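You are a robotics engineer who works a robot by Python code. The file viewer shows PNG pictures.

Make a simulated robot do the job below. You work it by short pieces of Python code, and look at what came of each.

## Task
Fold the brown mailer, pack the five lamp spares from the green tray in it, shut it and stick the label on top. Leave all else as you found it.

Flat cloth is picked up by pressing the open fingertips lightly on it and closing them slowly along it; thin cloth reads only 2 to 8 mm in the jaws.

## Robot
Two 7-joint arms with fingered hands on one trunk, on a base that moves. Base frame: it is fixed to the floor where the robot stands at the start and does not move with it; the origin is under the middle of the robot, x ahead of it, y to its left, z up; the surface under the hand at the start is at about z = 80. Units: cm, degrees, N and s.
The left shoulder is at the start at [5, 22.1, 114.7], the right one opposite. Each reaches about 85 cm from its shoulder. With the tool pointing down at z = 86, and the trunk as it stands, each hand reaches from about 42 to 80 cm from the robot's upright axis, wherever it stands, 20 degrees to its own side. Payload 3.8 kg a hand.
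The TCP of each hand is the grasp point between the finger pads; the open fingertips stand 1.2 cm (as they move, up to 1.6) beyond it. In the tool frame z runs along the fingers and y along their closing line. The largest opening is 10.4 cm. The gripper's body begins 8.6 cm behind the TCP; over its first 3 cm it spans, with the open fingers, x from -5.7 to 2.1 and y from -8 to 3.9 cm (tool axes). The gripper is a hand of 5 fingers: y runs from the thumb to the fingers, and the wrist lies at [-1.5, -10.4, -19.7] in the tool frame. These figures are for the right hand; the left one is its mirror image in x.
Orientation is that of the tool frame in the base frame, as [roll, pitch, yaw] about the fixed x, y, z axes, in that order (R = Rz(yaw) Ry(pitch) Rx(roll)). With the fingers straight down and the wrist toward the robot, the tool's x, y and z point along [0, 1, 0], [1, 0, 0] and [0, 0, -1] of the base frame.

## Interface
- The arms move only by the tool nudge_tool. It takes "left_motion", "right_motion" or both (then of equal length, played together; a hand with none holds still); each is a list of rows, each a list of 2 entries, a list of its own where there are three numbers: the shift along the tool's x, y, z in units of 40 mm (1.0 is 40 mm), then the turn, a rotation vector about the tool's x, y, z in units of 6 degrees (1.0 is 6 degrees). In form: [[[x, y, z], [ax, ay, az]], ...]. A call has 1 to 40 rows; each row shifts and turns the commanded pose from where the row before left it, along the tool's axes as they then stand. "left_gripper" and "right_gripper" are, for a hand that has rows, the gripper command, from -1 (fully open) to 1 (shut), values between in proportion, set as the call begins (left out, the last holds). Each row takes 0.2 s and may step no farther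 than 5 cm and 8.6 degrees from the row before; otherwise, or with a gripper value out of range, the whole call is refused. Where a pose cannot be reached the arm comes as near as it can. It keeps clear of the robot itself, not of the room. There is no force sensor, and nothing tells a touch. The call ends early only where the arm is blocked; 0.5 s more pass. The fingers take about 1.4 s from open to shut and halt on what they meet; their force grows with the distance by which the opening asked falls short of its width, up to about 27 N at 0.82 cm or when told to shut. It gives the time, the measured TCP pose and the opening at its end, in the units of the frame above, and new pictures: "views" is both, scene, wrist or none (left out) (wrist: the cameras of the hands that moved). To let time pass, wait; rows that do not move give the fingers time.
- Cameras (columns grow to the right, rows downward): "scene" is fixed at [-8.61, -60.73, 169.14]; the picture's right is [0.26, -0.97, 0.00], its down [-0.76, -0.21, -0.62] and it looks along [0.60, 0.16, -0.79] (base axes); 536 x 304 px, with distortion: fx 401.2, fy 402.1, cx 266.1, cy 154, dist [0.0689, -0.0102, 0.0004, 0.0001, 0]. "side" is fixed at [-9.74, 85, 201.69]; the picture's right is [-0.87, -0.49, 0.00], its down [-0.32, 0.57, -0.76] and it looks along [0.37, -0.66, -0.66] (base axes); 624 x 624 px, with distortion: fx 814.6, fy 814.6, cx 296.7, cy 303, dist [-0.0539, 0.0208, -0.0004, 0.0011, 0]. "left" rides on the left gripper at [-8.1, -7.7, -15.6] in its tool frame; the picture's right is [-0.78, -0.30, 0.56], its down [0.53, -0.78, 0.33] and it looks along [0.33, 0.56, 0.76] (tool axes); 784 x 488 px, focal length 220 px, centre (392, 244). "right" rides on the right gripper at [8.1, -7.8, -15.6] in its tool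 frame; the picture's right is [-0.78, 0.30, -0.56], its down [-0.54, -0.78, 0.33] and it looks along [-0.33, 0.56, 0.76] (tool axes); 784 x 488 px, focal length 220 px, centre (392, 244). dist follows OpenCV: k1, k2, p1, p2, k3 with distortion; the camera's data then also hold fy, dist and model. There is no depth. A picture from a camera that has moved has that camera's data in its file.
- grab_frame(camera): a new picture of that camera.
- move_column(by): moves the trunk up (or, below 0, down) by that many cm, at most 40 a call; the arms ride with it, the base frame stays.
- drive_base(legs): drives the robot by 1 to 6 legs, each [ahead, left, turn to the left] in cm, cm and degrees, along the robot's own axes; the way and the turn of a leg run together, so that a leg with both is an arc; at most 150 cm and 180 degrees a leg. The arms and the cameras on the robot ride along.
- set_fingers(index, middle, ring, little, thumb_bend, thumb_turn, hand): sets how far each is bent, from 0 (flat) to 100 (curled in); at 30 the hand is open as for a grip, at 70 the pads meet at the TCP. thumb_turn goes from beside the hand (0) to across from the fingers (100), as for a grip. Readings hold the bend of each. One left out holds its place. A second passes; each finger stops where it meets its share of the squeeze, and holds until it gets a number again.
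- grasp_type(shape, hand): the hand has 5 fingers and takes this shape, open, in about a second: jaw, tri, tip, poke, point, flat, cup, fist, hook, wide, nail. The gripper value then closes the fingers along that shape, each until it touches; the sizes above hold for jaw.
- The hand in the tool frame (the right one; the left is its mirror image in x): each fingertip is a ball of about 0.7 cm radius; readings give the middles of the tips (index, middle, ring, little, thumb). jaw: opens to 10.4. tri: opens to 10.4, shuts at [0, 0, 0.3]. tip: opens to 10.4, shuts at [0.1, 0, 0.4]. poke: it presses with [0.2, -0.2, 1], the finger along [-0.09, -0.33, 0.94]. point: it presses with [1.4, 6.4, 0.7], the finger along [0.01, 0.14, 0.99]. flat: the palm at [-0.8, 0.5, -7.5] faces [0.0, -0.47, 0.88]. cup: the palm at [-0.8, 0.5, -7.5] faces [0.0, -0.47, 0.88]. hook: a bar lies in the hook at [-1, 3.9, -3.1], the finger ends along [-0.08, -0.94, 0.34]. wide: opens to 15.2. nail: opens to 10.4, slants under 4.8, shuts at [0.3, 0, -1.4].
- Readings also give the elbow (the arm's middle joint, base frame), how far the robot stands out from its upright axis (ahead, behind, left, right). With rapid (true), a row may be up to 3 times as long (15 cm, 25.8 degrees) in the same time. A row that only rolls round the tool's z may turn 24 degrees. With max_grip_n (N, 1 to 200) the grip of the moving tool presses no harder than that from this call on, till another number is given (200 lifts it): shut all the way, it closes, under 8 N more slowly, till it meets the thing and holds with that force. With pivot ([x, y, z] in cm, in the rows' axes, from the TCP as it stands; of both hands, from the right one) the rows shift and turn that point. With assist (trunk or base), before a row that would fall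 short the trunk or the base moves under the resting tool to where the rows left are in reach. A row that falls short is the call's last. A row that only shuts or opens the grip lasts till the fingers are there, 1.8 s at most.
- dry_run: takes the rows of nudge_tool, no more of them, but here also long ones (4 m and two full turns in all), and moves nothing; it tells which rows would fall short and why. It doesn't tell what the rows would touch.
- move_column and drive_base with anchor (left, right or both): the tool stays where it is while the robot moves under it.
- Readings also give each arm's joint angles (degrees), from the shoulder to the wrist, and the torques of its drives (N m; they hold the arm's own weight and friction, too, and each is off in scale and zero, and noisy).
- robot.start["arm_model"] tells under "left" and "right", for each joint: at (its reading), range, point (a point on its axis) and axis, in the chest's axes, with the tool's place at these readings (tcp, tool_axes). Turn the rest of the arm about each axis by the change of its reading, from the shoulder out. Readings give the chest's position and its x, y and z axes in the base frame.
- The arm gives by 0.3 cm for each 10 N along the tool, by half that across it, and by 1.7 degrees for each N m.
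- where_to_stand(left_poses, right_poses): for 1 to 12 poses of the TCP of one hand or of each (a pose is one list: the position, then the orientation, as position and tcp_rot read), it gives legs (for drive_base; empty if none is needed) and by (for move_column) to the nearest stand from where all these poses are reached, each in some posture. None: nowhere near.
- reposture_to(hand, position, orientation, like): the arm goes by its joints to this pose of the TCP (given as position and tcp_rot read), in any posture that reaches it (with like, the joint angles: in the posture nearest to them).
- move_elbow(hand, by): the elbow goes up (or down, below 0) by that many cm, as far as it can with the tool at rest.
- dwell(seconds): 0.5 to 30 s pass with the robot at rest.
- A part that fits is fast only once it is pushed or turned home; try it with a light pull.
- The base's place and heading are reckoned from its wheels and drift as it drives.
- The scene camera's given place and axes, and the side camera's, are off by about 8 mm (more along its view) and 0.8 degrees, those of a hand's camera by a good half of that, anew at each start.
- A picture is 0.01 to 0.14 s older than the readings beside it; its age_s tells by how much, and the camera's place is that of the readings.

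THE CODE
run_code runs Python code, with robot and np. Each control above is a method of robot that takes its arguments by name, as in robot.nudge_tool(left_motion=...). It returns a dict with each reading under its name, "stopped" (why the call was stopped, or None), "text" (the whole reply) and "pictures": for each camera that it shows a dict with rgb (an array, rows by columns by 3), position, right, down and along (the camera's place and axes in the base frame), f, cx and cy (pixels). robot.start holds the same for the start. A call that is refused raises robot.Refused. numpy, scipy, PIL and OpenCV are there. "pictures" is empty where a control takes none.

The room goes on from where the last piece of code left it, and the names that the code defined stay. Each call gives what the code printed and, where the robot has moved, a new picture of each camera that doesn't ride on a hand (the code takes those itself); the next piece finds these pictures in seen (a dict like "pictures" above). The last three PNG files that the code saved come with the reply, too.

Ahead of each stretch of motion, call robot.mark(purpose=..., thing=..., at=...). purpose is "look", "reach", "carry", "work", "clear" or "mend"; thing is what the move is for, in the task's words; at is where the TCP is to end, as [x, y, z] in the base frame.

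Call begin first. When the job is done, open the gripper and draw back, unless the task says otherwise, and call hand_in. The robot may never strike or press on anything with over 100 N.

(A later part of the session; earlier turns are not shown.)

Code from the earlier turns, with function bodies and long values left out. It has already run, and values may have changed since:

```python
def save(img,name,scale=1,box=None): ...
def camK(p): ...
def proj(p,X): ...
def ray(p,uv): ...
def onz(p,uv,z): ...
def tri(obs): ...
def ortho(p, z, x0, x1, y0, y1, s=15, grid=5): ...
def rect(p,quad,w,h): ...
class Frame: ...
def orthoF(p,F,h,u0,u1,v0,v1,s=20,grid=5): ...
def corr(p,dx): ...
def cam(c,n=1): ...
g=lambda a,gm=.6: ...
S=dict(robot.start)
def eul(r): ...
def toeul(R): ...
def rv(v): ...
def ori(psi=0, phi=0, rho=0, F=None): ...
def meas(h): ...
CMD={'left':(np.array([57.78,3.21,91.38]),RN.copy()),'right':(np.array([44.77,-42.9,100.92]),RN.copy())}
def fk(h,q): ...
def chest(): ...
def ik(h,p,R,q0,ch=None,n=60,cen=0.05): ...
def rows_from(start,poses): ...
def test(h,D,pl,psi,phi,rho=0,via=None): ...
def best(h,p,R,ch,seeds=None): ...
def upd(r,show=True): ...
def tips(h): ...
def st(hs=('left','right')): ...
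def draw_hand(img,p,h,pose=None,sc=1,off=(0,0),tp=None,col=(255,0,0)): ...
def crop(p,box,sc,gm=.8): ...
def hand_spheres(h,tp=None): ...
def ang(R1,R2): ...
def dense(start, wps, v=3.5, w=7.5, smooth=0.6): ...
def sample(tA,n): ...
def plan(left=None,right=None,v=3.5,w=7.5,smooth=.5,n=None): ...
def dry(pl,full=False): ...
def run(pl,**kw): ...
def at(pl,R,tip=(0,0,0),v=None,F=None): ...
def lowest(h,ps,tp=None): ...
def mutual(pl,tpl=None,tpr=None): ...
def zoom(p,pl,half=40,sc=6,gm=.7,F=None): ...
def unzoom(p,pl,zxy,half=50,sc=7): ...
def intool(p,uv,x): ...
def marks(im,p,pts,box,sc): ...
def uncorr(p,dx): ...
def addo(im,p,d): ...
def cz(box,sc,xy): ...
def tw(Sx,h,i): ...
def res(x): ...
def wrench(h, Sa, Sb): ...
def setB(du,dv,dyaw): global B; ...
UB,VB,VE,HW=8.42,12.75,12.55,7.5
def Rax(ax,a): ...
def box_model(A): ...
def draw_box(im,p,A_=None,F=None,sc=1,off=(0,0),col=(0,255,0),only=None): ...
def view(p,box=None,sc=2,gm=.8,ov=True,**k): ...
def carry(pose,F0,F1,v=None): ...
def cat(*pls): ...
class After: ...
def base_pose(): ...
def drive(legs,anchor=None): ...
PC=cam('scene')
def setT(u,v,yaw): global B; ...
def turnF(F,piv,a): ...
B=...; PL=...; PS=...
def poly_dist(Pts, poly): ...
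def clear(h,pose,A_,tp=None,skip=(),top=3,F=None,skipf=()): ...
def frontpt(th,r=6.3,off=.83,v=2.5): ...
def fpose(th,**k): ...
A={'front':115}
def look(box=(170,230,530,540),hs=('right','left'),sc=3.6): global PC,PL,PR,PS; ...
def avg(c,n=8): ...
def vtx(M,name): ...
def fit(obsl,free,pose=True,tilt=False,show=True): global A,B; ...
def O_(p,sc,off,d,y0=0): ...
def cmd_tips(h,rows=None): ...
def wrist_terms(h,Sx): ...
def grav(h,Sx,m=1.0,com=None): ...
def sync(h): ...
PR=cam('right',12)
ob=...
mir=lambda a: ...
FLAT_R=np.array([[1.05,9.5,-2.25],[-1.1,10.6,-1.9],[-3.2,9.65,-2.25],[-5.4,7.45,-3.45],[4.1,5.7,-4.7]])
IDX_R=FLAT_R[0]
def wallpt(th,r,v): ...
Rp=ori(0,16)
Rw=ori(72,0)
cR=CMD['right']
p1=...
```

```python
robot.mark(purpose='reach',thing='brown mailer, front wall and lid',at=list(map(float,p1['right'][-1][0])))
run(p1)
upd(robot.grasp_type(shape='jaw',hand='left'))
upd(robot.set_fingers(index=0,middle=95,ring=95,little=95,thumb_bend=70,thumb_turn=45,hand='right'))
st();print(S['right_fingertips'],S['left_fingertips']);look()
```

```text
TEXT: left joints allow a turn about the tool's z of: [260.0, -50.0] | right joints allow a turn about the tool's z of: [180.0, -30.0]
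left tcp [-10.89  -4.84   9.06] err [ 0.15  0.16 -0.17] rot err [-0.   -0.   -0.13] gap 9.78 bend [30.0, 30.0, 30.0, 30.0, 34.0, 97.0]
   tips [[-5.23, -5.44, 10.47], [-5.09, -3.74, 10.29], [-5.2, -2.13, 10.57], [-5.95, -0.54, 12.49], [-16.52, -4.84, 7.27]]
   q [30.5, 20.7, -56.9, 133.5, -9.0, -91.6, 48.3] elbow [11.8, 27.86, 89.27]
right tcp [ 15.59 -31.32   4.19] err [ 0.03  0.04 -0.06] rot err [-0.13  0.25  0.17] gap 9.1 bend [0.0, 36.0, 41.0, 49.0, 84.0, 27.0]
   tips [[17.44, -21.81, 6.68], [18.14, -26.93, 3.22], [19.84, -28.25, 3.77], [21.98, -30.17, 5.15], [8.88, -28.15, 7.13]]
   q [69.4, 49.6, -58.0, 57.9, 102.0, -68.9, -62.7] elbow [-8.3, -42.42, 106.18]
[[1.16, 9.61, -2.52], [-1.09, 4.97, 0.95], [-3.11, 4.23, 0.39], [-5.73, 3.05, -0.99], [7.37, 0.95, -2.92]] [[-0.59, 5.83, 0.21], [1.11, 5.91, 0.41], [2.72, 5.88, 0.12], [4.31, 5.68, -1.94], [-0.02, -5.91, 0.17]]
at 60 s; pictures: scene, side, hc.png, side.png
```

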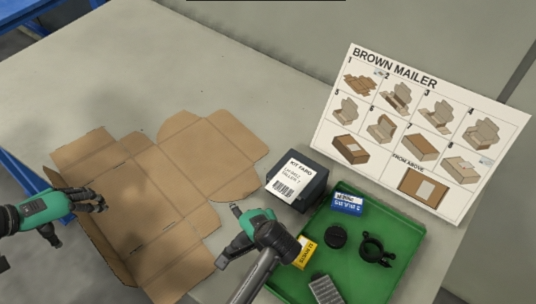

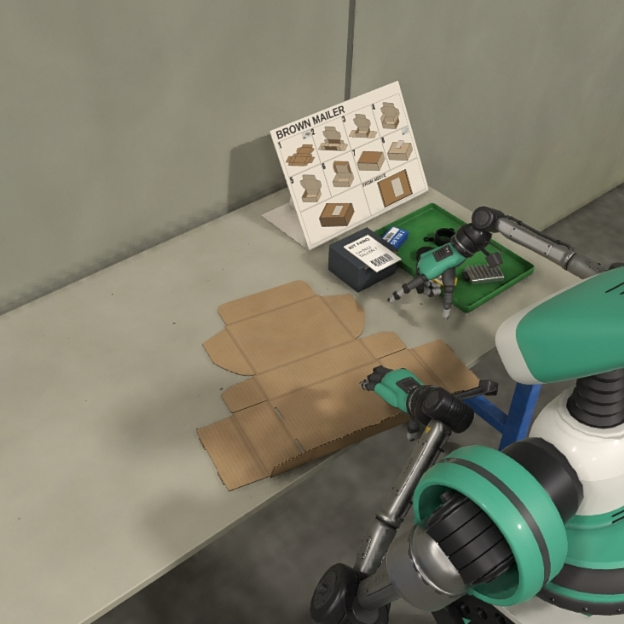

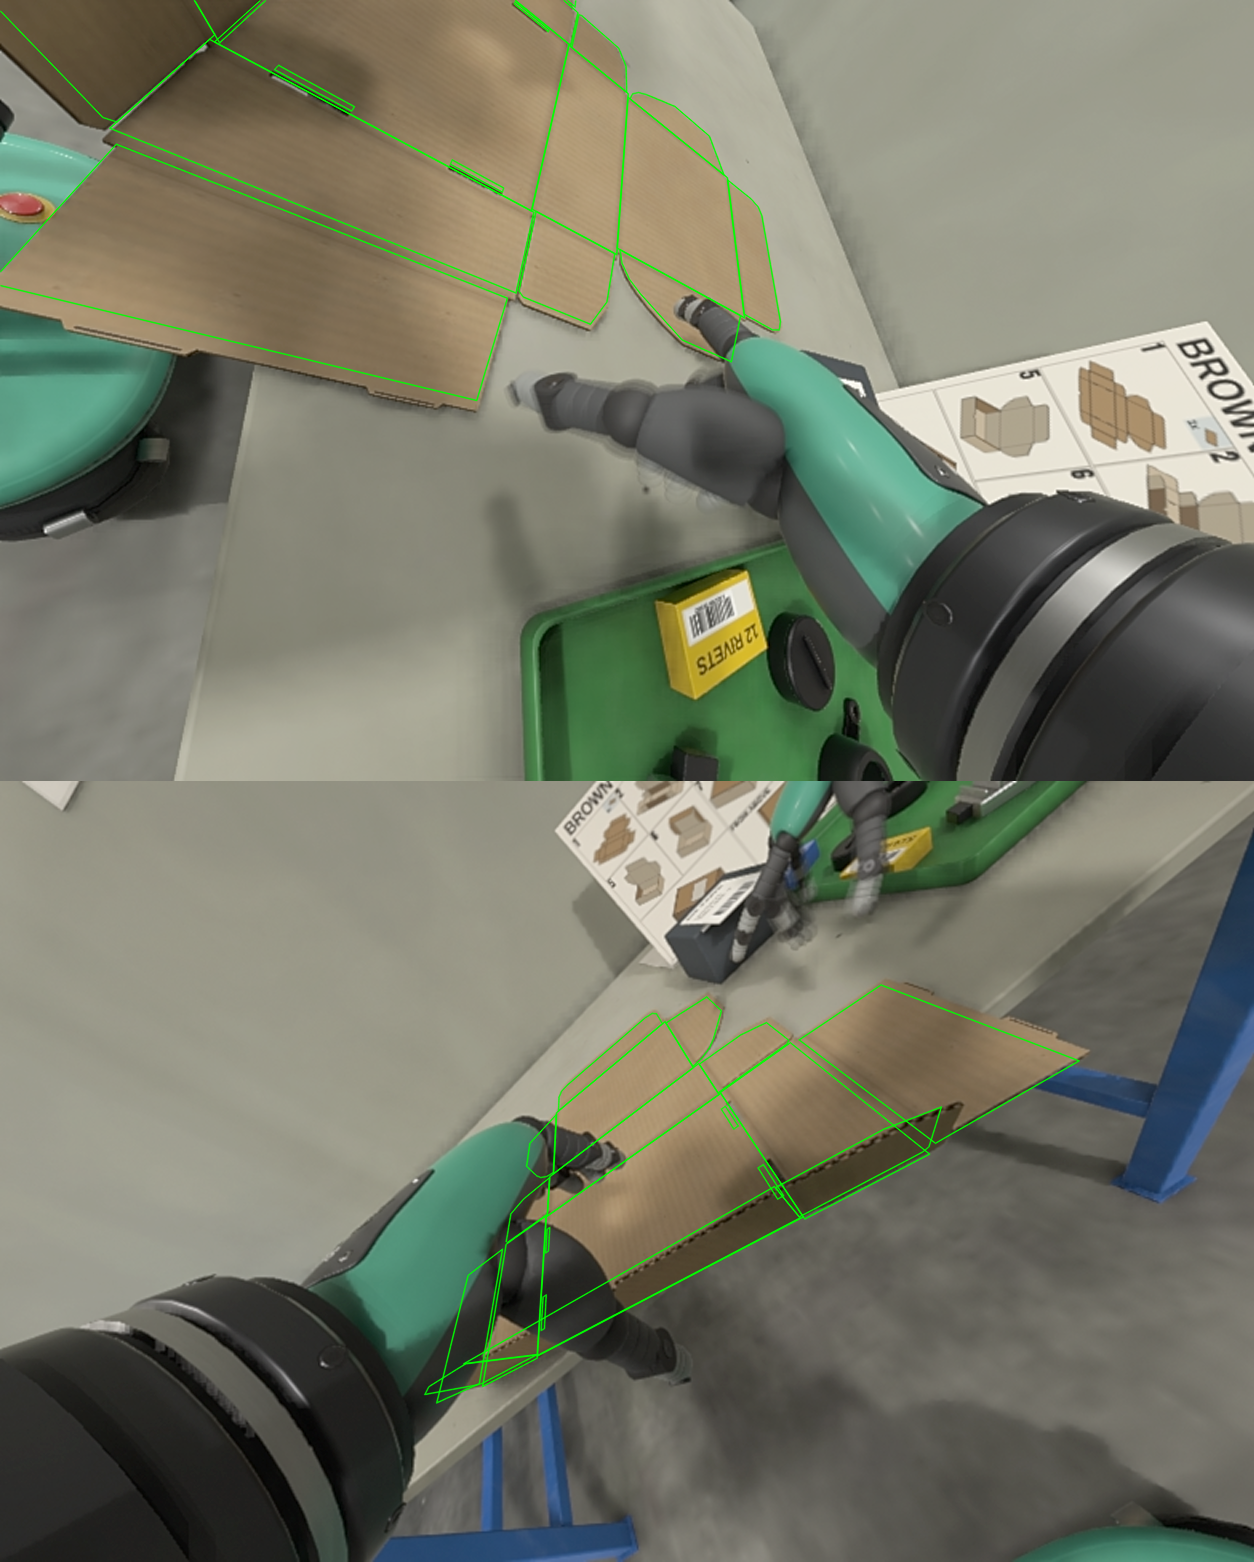

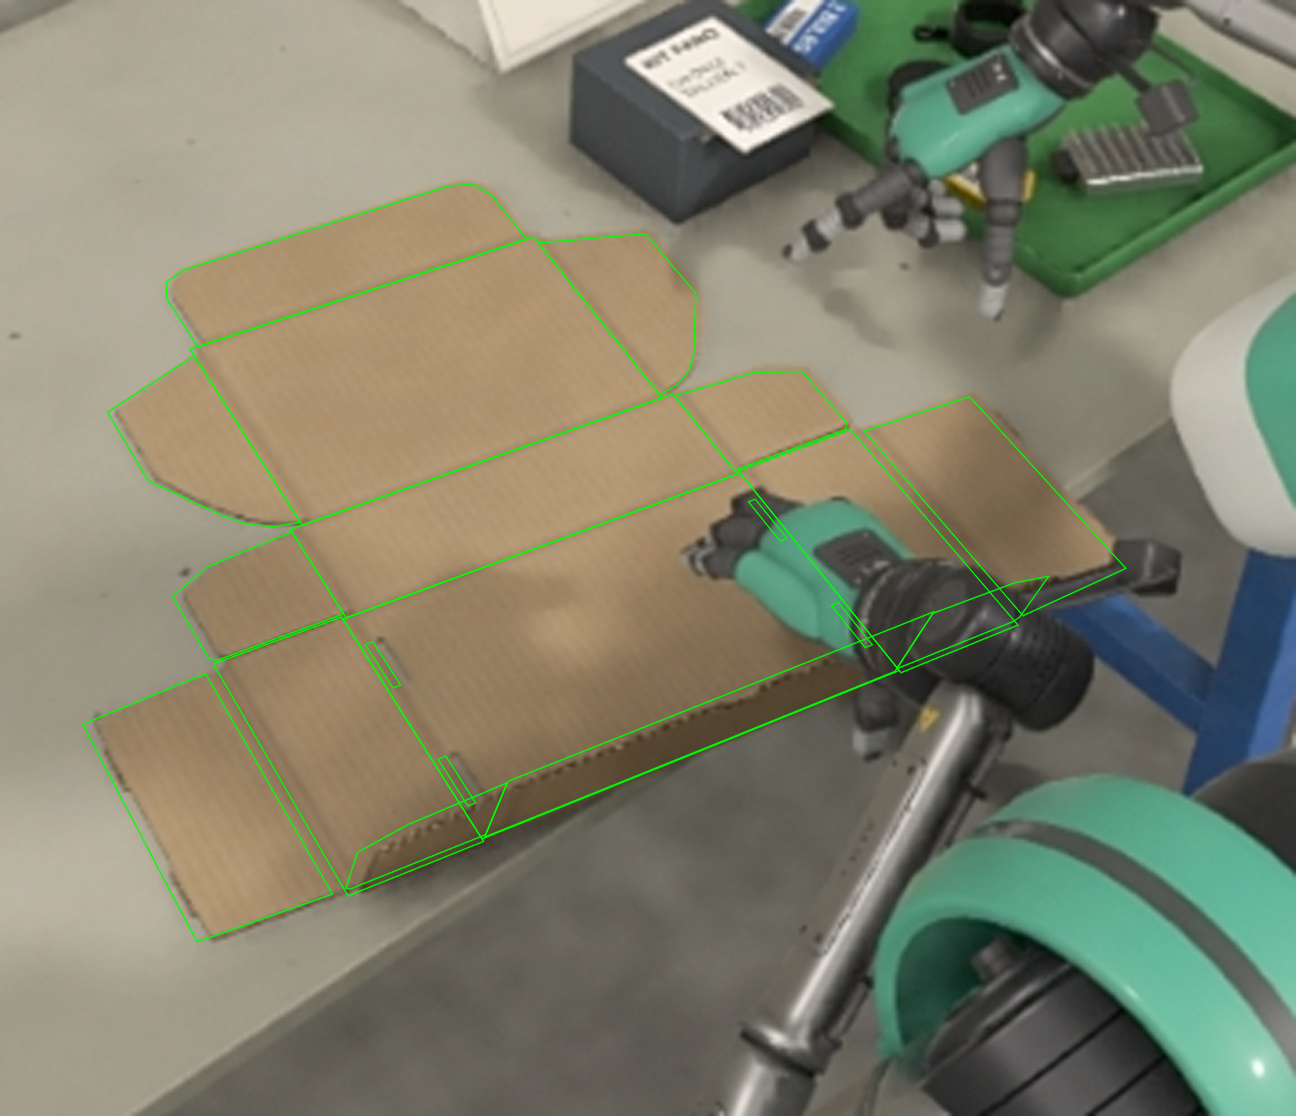

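```python
PR_tray2=PR
ob=O_(PR,1.6,(0,0),[(('slot-1R',1),(272,76)),(('slot-1R',0),(349,112)),(('slot1R',0),(448,168)),(('slot1R',1),(501,194)),(('iR',2),(476,407))])
ob+=O_(PS,3.6,(170,230),[(('iL',2),(95,718)),(('iL',3),(212,938)),(('dL',5),(113,415)),(('dR',5),(650,235)),(('eFL',3),(374,851))])
fit(ob,['front'])
upd(robot.set_fingers(thumb_bend=32,thumb_turn=0,hand='right'))
Rp=ori(0,17)
p1=plan(left=[at(wallpt(A['front'],5.0,-5),Rp)],v=2,smooth=.4)
robot.mark(purpose='reach',thing='brown mailer, front wall',at=list(map(float,p1['left'][-1][0])))
run(p1,left_gripper=-0.2)
run({'left':[CMD['left']]},left_gripper=1,max_grip_n=15)
st();print(S['right_fingertips'],S['left_fingertips']);look()
```

```text
box in T [-12.07  -1.11   0.  ] yaw -12.45 {'front': 71.1} resid [2.  1.4 0.9 0.4 1.4 1.7 0.9 0.9 1.  0.7]
TEXT: left joints allow a turn about the tool's z of: [260.0, -60.0]
TEXT: left joints allow a turn about the tool's z of: [260.0, -60.0]
left tcp [-9.88 -4.95  4.69] err [ 0.16  0.05 -0.14] rot err [-0.2   0.   -0.01] gap 0.04 bend [70.0, 71.0, 71.0, 71.0, 68.0, 100.0]
   tips [[-9.45, -5.58, 4.43], [-9.43, -3.76, 4.54], [-9.63, -2.14, 4.66], [-9.92, -0.65, 5.91], [-10.86, -4.97, 4.15]]
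   q [28.2, 22.1, -60.1, 127.9, -13.6, -83.8, 52.7] elbow [11.0, 28.72, 88.99]
right tcp [ 15.46 -30.85   4.18] err [ 0.03  0.04 -0.07] rot err [-0.13  0.25  0.17] gap 15.0 bend [0.0, 95.0, 95.0, 96.0, 36.0, 2.0]
   tips [[17.37, -21.35, 6.67], [16.05, -32.25, 9.06], [17.36, -33.01, 9.7], [18.88, -33.65, 10.1], [4.41, -29.99, 12.09]]
   q [69.4, 49.6, -58.0, 58.0, 102.0, -68.9, -62.6] elbow [-8.3, -42.42, 106.18]
[[1.16, 9.61, -2.52], [-0.98, -1.16, -4.88], [-2.46, -1.48, -5.52], [-4.1, -1.61, -5.93], [10.79, -2.66, -7.86]] [[-0.63, 0.33, 0.37], [1.19, 0.39, 0.27], [2.81, 0.23, 0.09], [4.3, 0.32, -1.19], [-0.02, -1.1, 0.23]]
at 67 s; pictures: scene, side, hc.png, side.png
```

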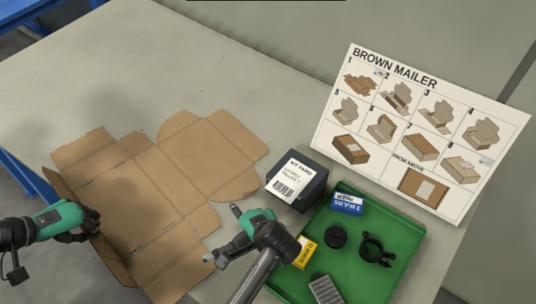

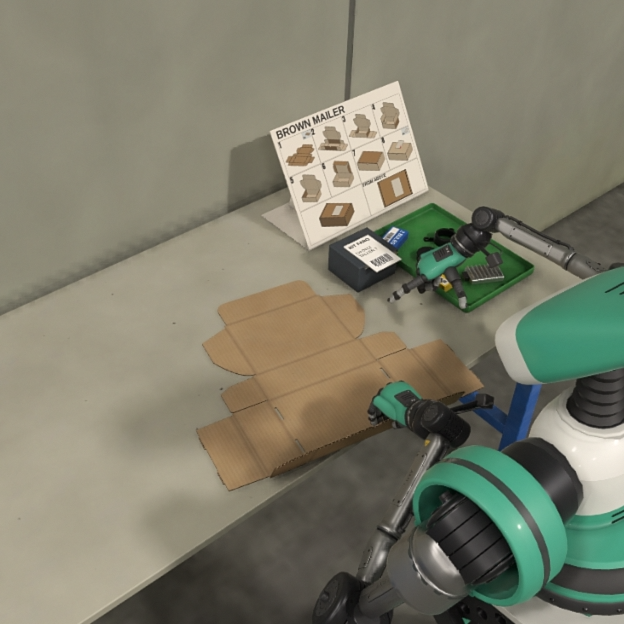

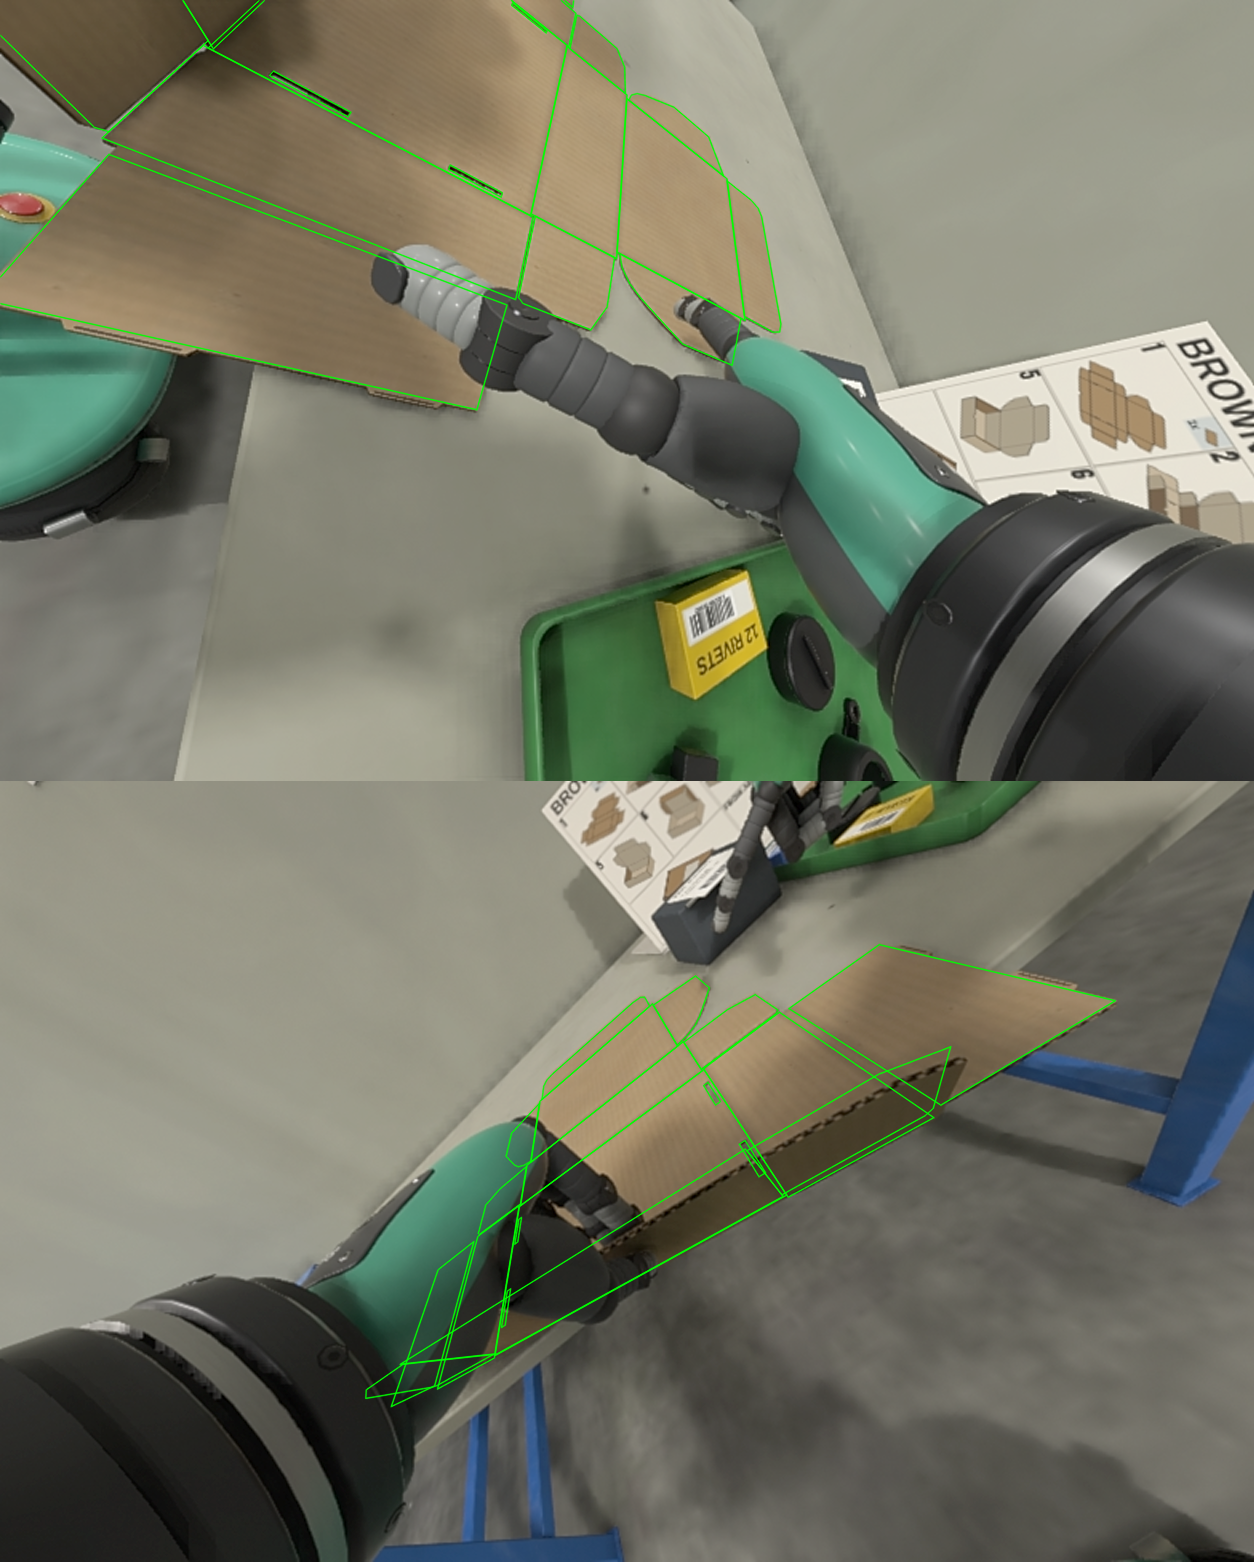

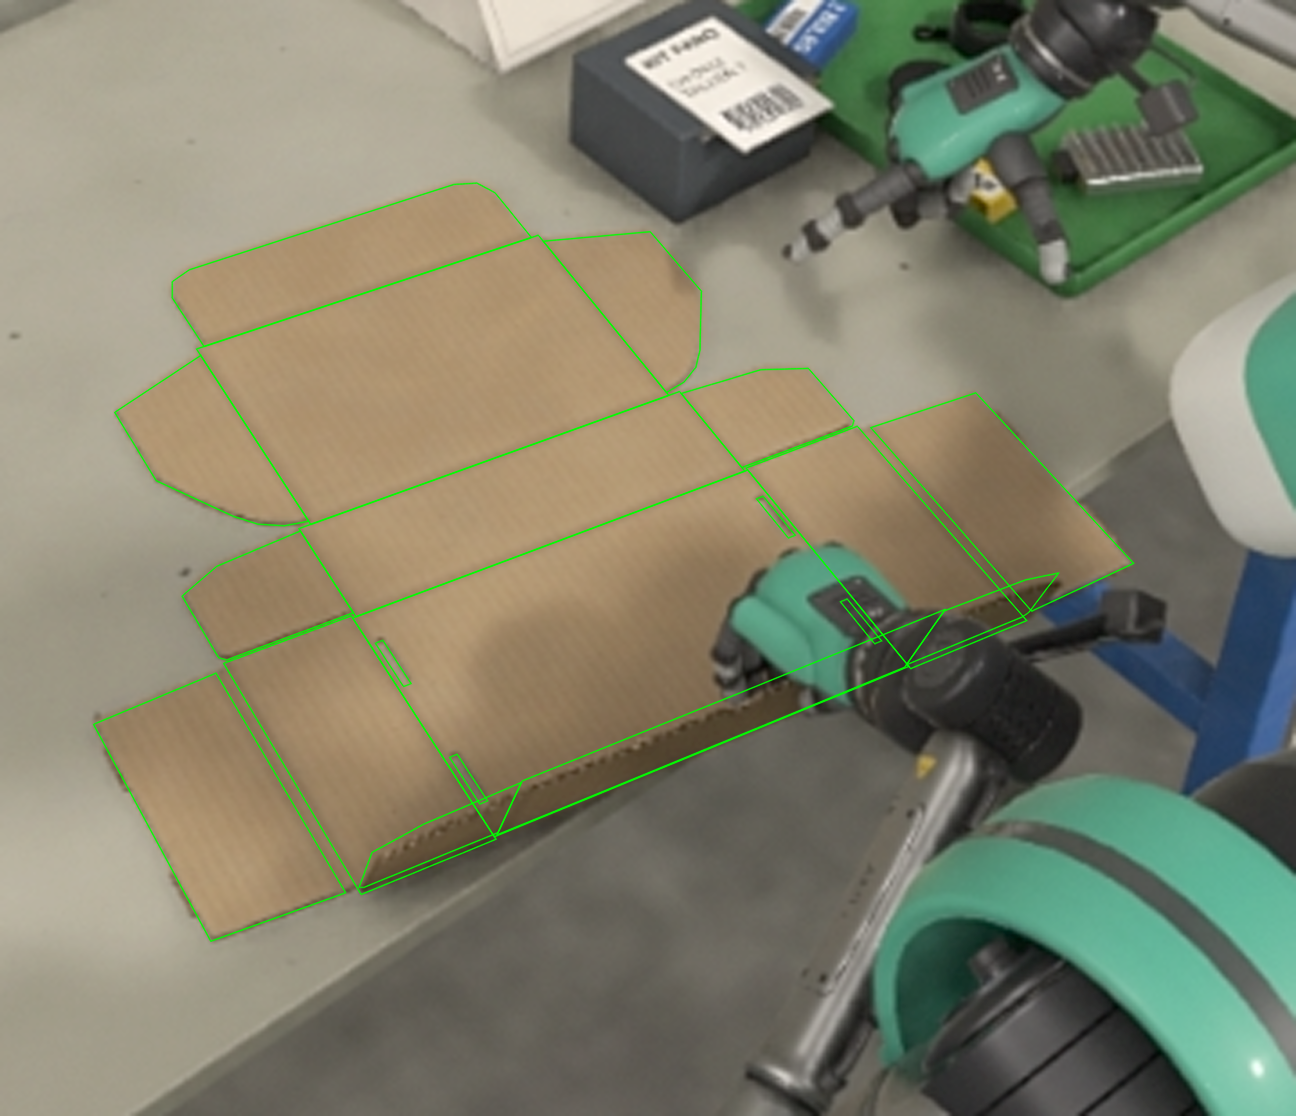

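```python
ROD_R=np.array(S['right_fingertips']);IDX_R=ROD_R[0]
class TF(Frame):
    def __init__(s,o,R): s.o=np.array(o,float);s.R=R;s.yaw=np.degrees(np.arctan2(R[1,0],R[0,0]))
def tilted(F,pt,ax,a):
    R=rv(np.array(ax,float)*a);pt=np.array(pt,float)
    return TF(F.w(pt-R@pt),F.R@R)
Bti=tilted(B,[0,12.75,0],[1,0,0],-9.5)
Lgrip=CMD['left']
def rod(pl,psi,phi=0,v=None): return at(pl,ori(psi,phi),IDX_R,v)
p1=plan(left=[carry(Lgrip,B,Bti)],right=[rod([18.2,-20.5,3.2],74,3)],v=1.0,w=2.2,smooth=.5)
with After(p1): p2=plan(right=[rod([19.0,-15,2.1],76,4),rod([19.6,-11,2.0],76,4)],v=2,smooth=.5)
pl=cat(p1,p2);dry(pl);print(mutual(pl))
for ps in p2['right']: print(B.l(ps[0]+ps[1]@IDX_R),clear('right',ps,A,F=Bti,top=4),lowest('right',[ps]))
```

```text
14 rows: every row is in reach
(21.4, 13, 'index', 'thumb')
[ 18.25 -20.16   3.13] [(1.2, 'iR', 'thumb'), (3.5, 'eBR', 'index'), (4.2, 'dR', 'index'), (7.1, 'eBR', 'palm')] [(2.1, 'middle')]
[ 18.47 -18.62   2.82] [(-0.1, 'iR', 'thumb'), (3.0, 'dR', 'index'), (3.2, 'eBR', 'index'), (5.8, 'eBR', 'palm')] [(1.7, 'middle')]
[ 18.75 -16.72   2.45] [(-0.5, 'iR', 'thumb'), (2.1, 'dR', 'index'), (2.7, 'eBR', 'index'), (4.3, 'eBR', 'palm')] [(1.3, 'middle')]
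[ 19.03 -14.81   2.14] [(-0.6, 'iR', 'thumb'), (1.2, 'dR', 'index'), (2.2, 'eBR', 'index'), (3.0, 'eBR', 'palm')] [(1.0, 'middle')]
[ 19.32 -12.86   2.05] [(-0.4, 'iR', 'thumb'), (0.2, 'dR', 'index'), (1.9, 'lid', 'index'), (1.9, 'eBR', 'index')] [(0.9, 'middle')]
[ 19.55 -11.31   2.01] [(-0.5, 'dR', 'index'), (-0.2, 'iR', 'thumb'), (0.7, 'sR', 'thumb'), (1.0, 'eBR', 'thumb')] [(0.8, 'middle')]
[ 19.6 -11.    2. ] [(-0.6, 'dR', 'index'), (-0.1, 'iR', 'thumb'), (0.5, 'sR', 'thumb'), (0.8, 'eBR', 'thumb')] [(0.8, 'middle')]
at 67 s; pictures: scene, side
```

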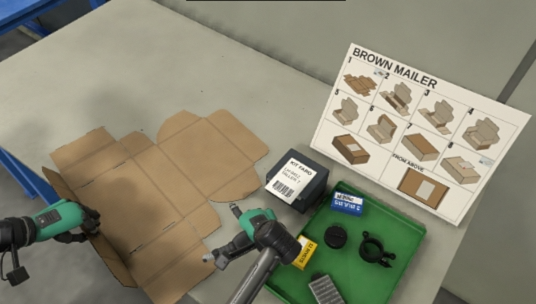

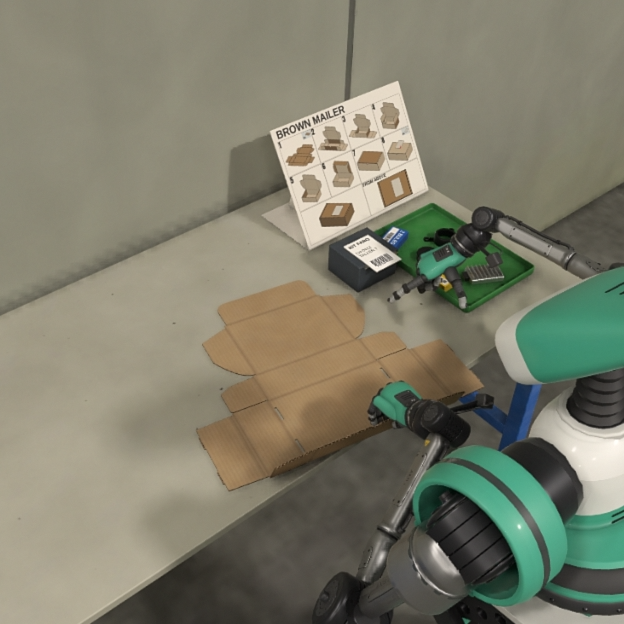

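```python
def rod(pl,psi,phi=0,rho=0,v=None): return at(pl,ori(psi,phi,rho),IDX_R,v)
p1=plan(left=[carry(Lgrip,B,Bti)],right=[rod([18.4,-19.5,2.9],75,1,6)],v=1.0,w=2.2,smooth=.5)
robot.mark(purpose='work',thing='brown mailer, tilt it to get under the lid',at=list(map(float,p1['left'][-1][0])))
run(p1);st();Bflat=B;B=Bti;look();B=Bflat
```

```text
TEXT: left joints allow a turn about the tool's z of: [260.0, -60.0] | right joints allow a turn about the tool's z of: [160.0, 0.0]
left tcp [-9.87 -3.84  7.73] err [0.17 0.12 0.04] rot err [-0.3   0.1   0.17] gap 0.04 bend [70.0, 71.0, 71.0, 72.0, 67.0, 100.0]
   tips [[-9.66, -4.38, 7.58], [-9.49, -2.79, 7.24], [-9.65, -1.09, 7.39], [-10.11, 0.43, 8.2], [-10.82, -3.89, 7.07]]
   q [25.8, 25.6, -52.4, 133.3, -5.2, -79.9, 54.9] elbow [10.98, 30.94, 89.29]
right tcp [ 16.75 -28.71   0.03] err [-0.04  0.26 -0.08] rot err [-0.03 -0.09 -0.12] gap 15.0 bend [0.0, 95.0, 95.0, 96.0, 36.0, 2.0]
   tips [[18.38, -19.24, 2.82], [17.85, -30.29, 4.76], [19.25, -31.01, 5.24], [20.83, -31.58, 5.48], [6.43, -28.84, 8.91]]
   q [74.2, 33.3, -57.7, 28.8, 103.3, -76.0, -76.8] elbow [-1.15, -38.42, 105.67]
at 69 s; pictures: scene, side, hc.png, side.png
```

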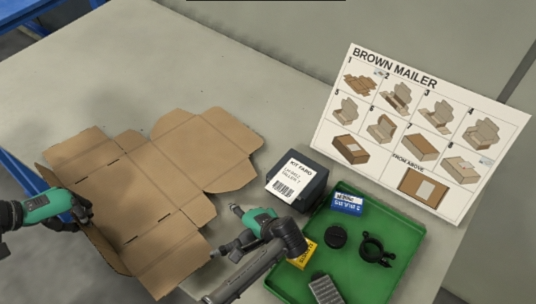

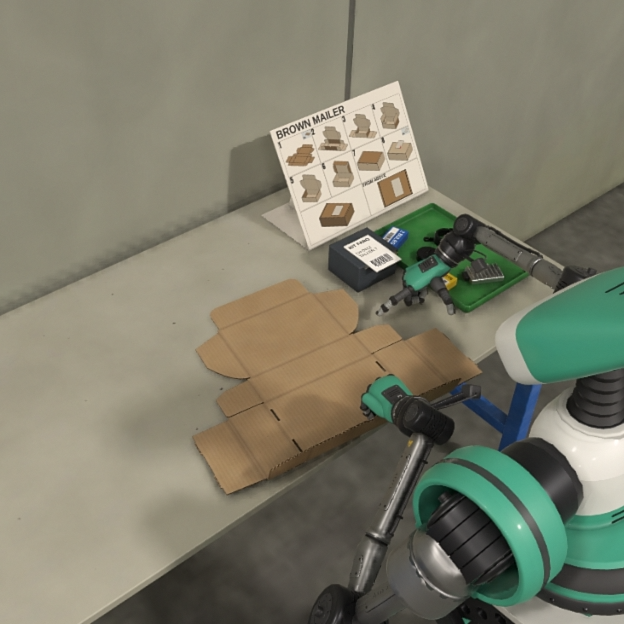

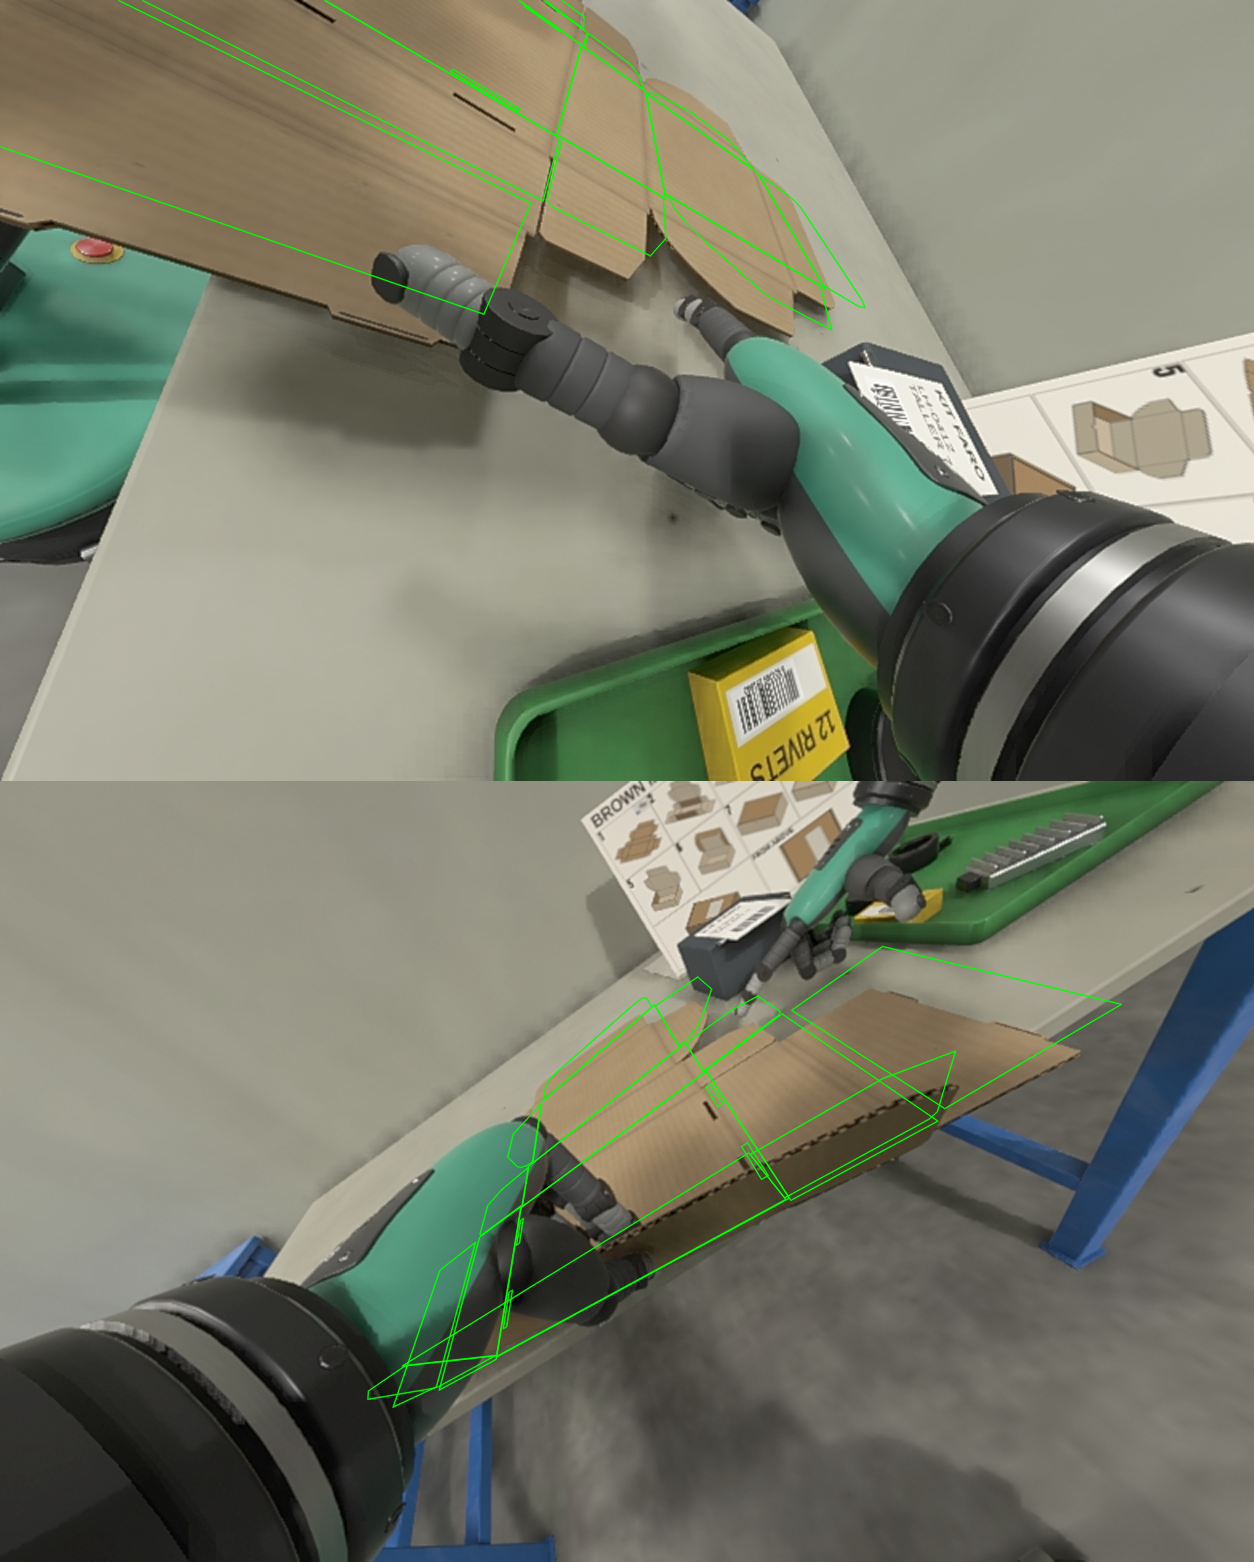

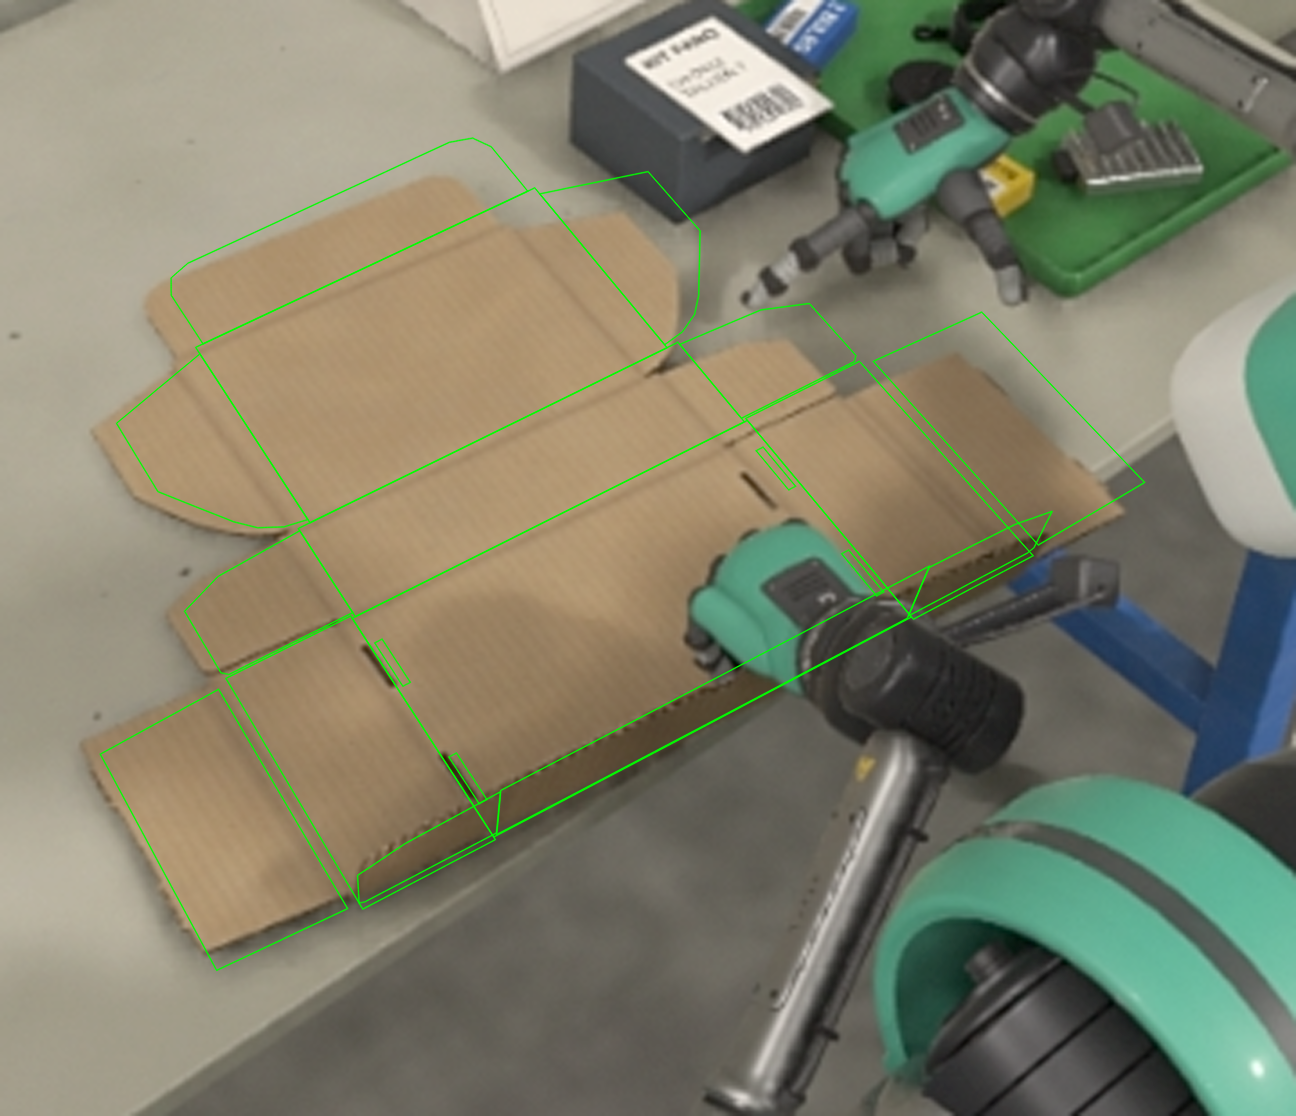

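```python
def px(sc,off,u,y0=0): return (off[0]+u[0]/sc-.5,off[1]+(u[1]-y0)/sc-.5)
for n,a,b in[('dR5',(627,213),(793,332)),('root',(648,375),(651,211)),('eBR3',(787,341),(629,276)),('slotRB out',(742,474),(514,129)),('slotRB in',(774,506),(455,94))]:
    X,e=tri([(PS,px(3.6,(170,230),a)),(PR,px(1.6,(0,0),b))]);print(n,B.l(X),np.round(e,2))
```

```text
dR5 [ 29.2  -16.39   2.62] [0.02 0.02]
root [ 16.18 -10.45   2.15] [0.04 0.04]
eBR3 [ 14.35 -18.89   2.96] [0.02 0.02]
slotRB out [  6.15 -10.85   2.69] [0.06 0.06]
slotRB in [  2.92 -11.03   2.92] [0.13 0.13]
at 69 s; pictures: none, as the robot has not moved
```

```python
st()
look()
```

```text
left tcp [-9.87 -3.84  7.73] err [0.17 0.12 0.04] rot err [-0.3   0.1   0.17] gap 0.04 bend [70.0, 71.0, 71.0, 72.0, 67.0, 100.0]
   tips [[-9.66, -4.38, 7.58], [-9.49, -2.79, 7.24], [-9.65, -1.09, 7.39], [-10.11, 0.43, 8.2], [-10.82, -3.89, 7.07]]
   q [25.8, 25.6, -52.4, 133.3, -5.2, -79.9, 54.9] elbow [10.98, 30.94, 89.29]
right tcp [ 16.75 -28.71   0.03] err [-0.04  0.26 -0.08] rot err [-0.03 -0.09 -0.12] gap 15.0 bend [0.0, 95.0, 95.0, 96.0, 36.0, 2.0]
   tips [[18.38, -19.24, 2.82], [17.85, -30.29, 4.76], [19.25, -31.01, 5.24], [20.83, -31.58, 5.48], [6.43, -28.84, 8.91]]
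   q [74.2, 33.3, -57.7, 28.8, 103.3, -76.0, -76.8] elbow [-1.15, -38.42, 105.67]
at 69 s; pictures: hc.png, side.png
```

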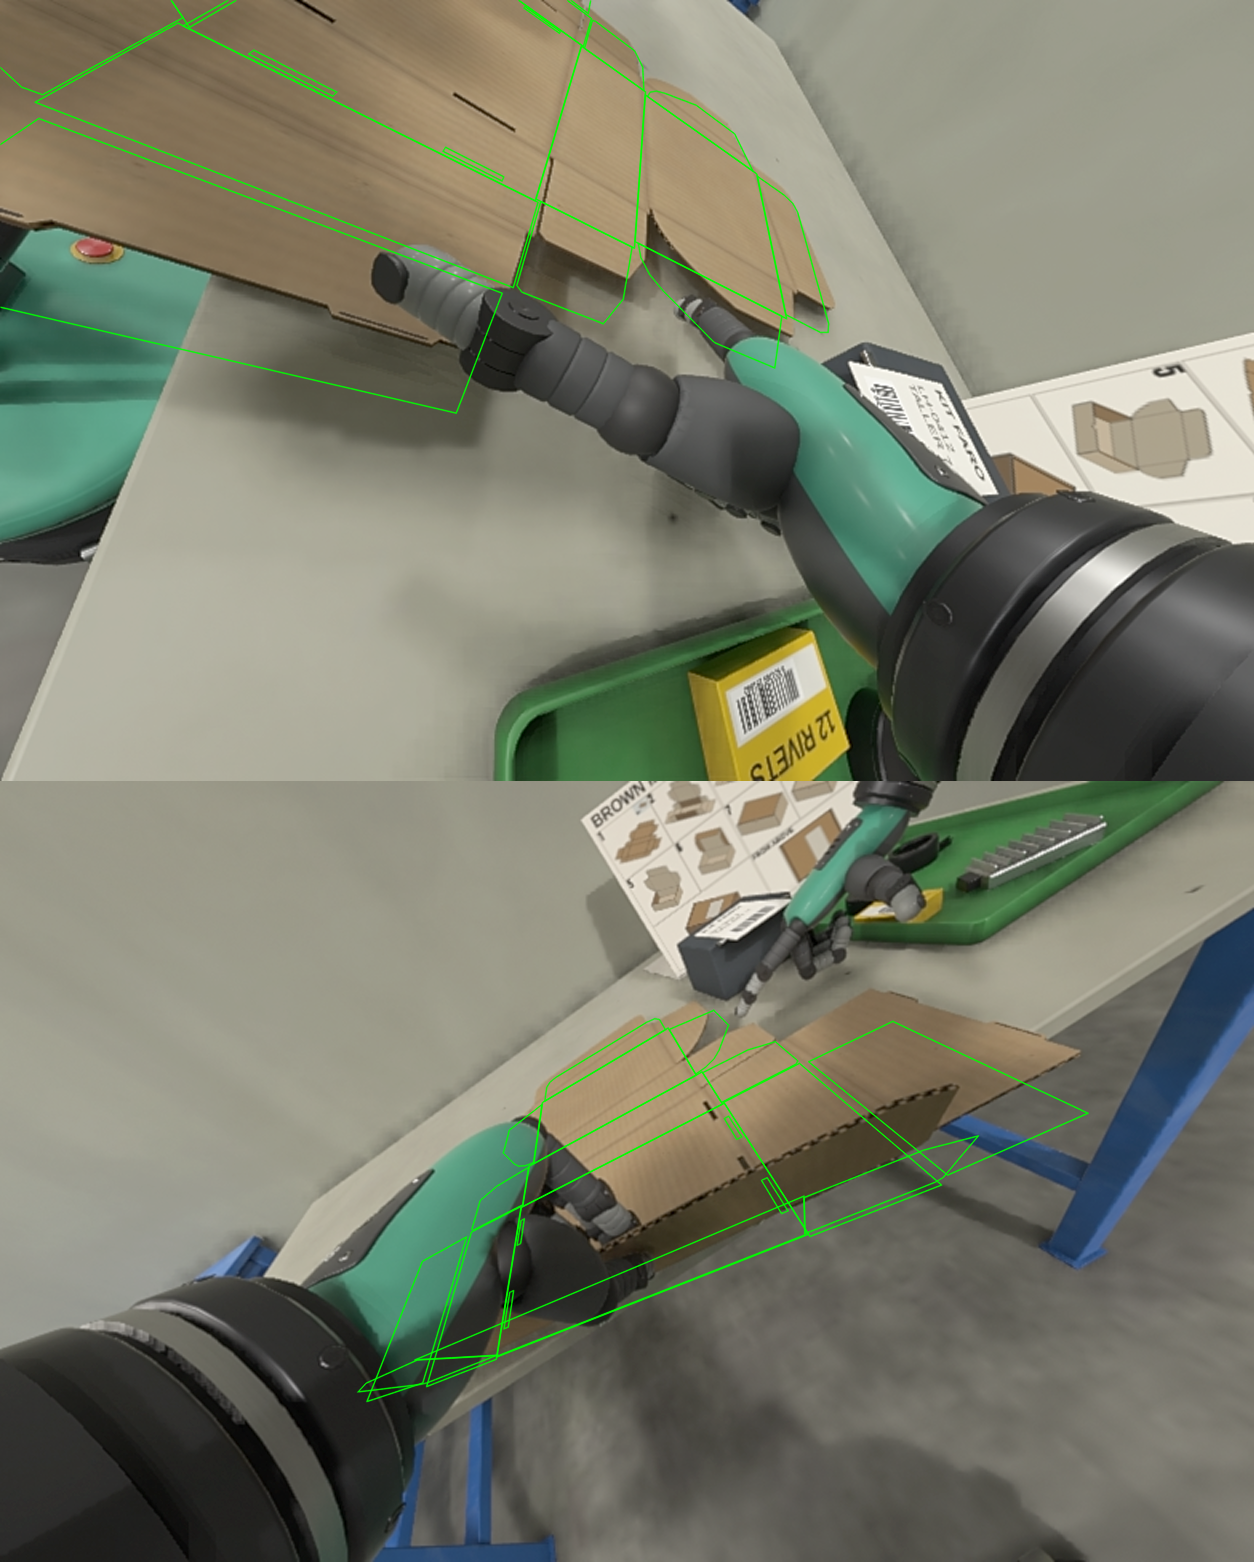

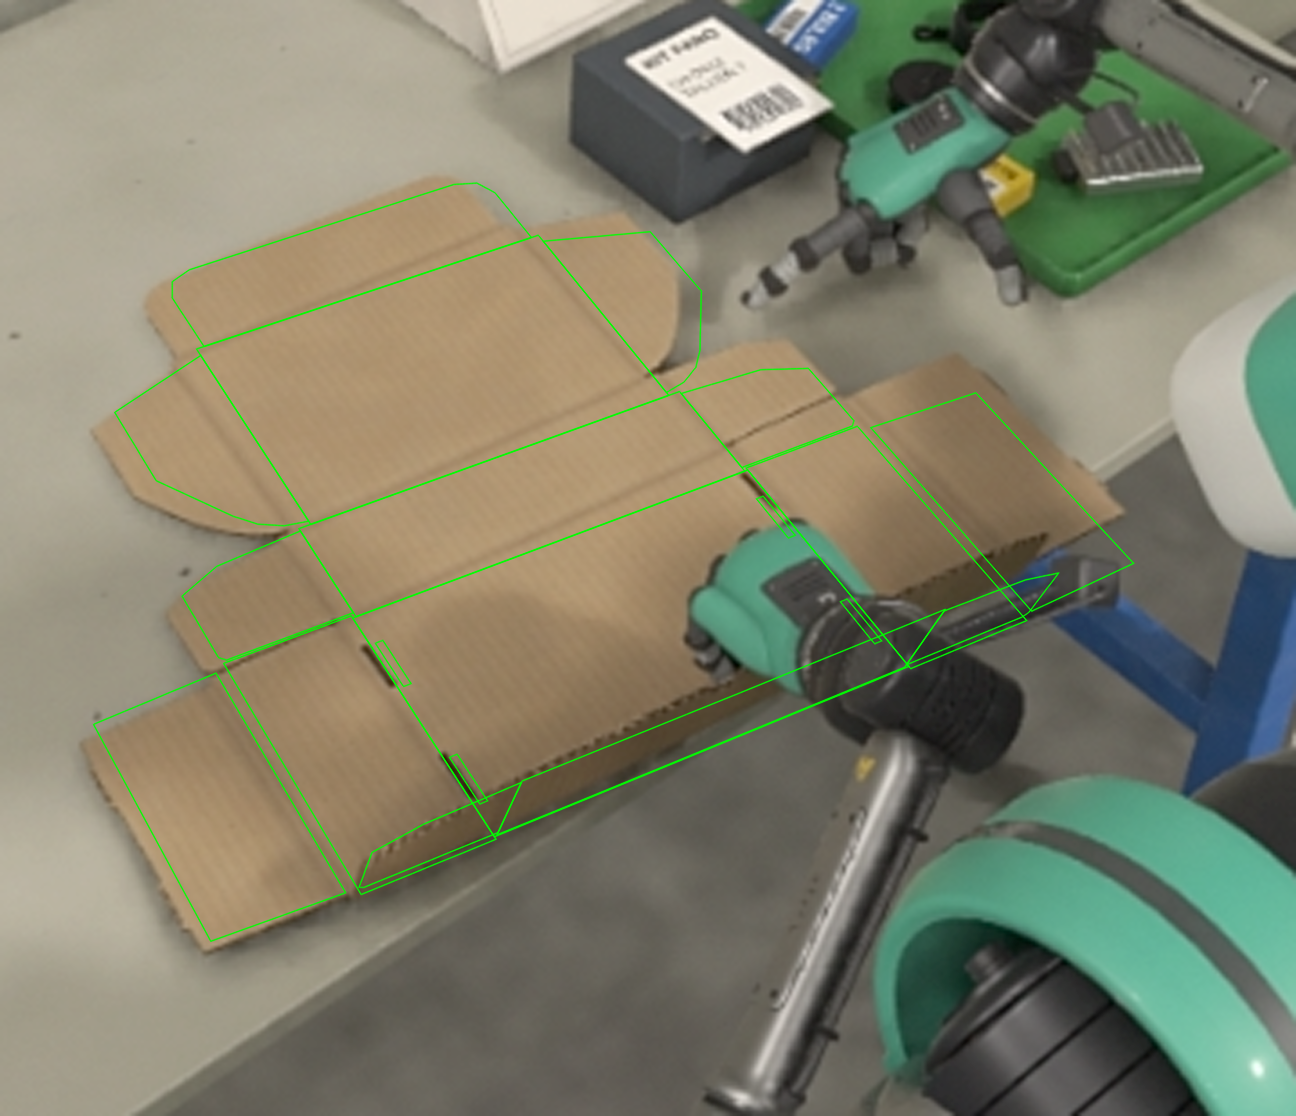

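```python
import inspect
for (psi,phi,rho) in [(72,-3,4),(72,-2,3),(70,-3,0)]:
    pl=plan(right=[rod((19.2,-17.6,1.4),psi,phi,rho),rod((19.5,-14.5,1.25),psi,phi,rho),rod((19.5,-9.6,1.35),psi,phi,rho)],v=2.0)
    dry(pl)
    try: print(lowest('right',pl['right'][-1],ROD_R))
    except Exception as e: print(e)
```

```text
7 rows: every row is in reach
too many values to unpack (expected 2)
8 rows: every row is in reach
too many values to unpack (expected 2)
8 rows: every row is in reach
too many values to unpack (expected 2)
at 69 s; pictures: scene, side
```

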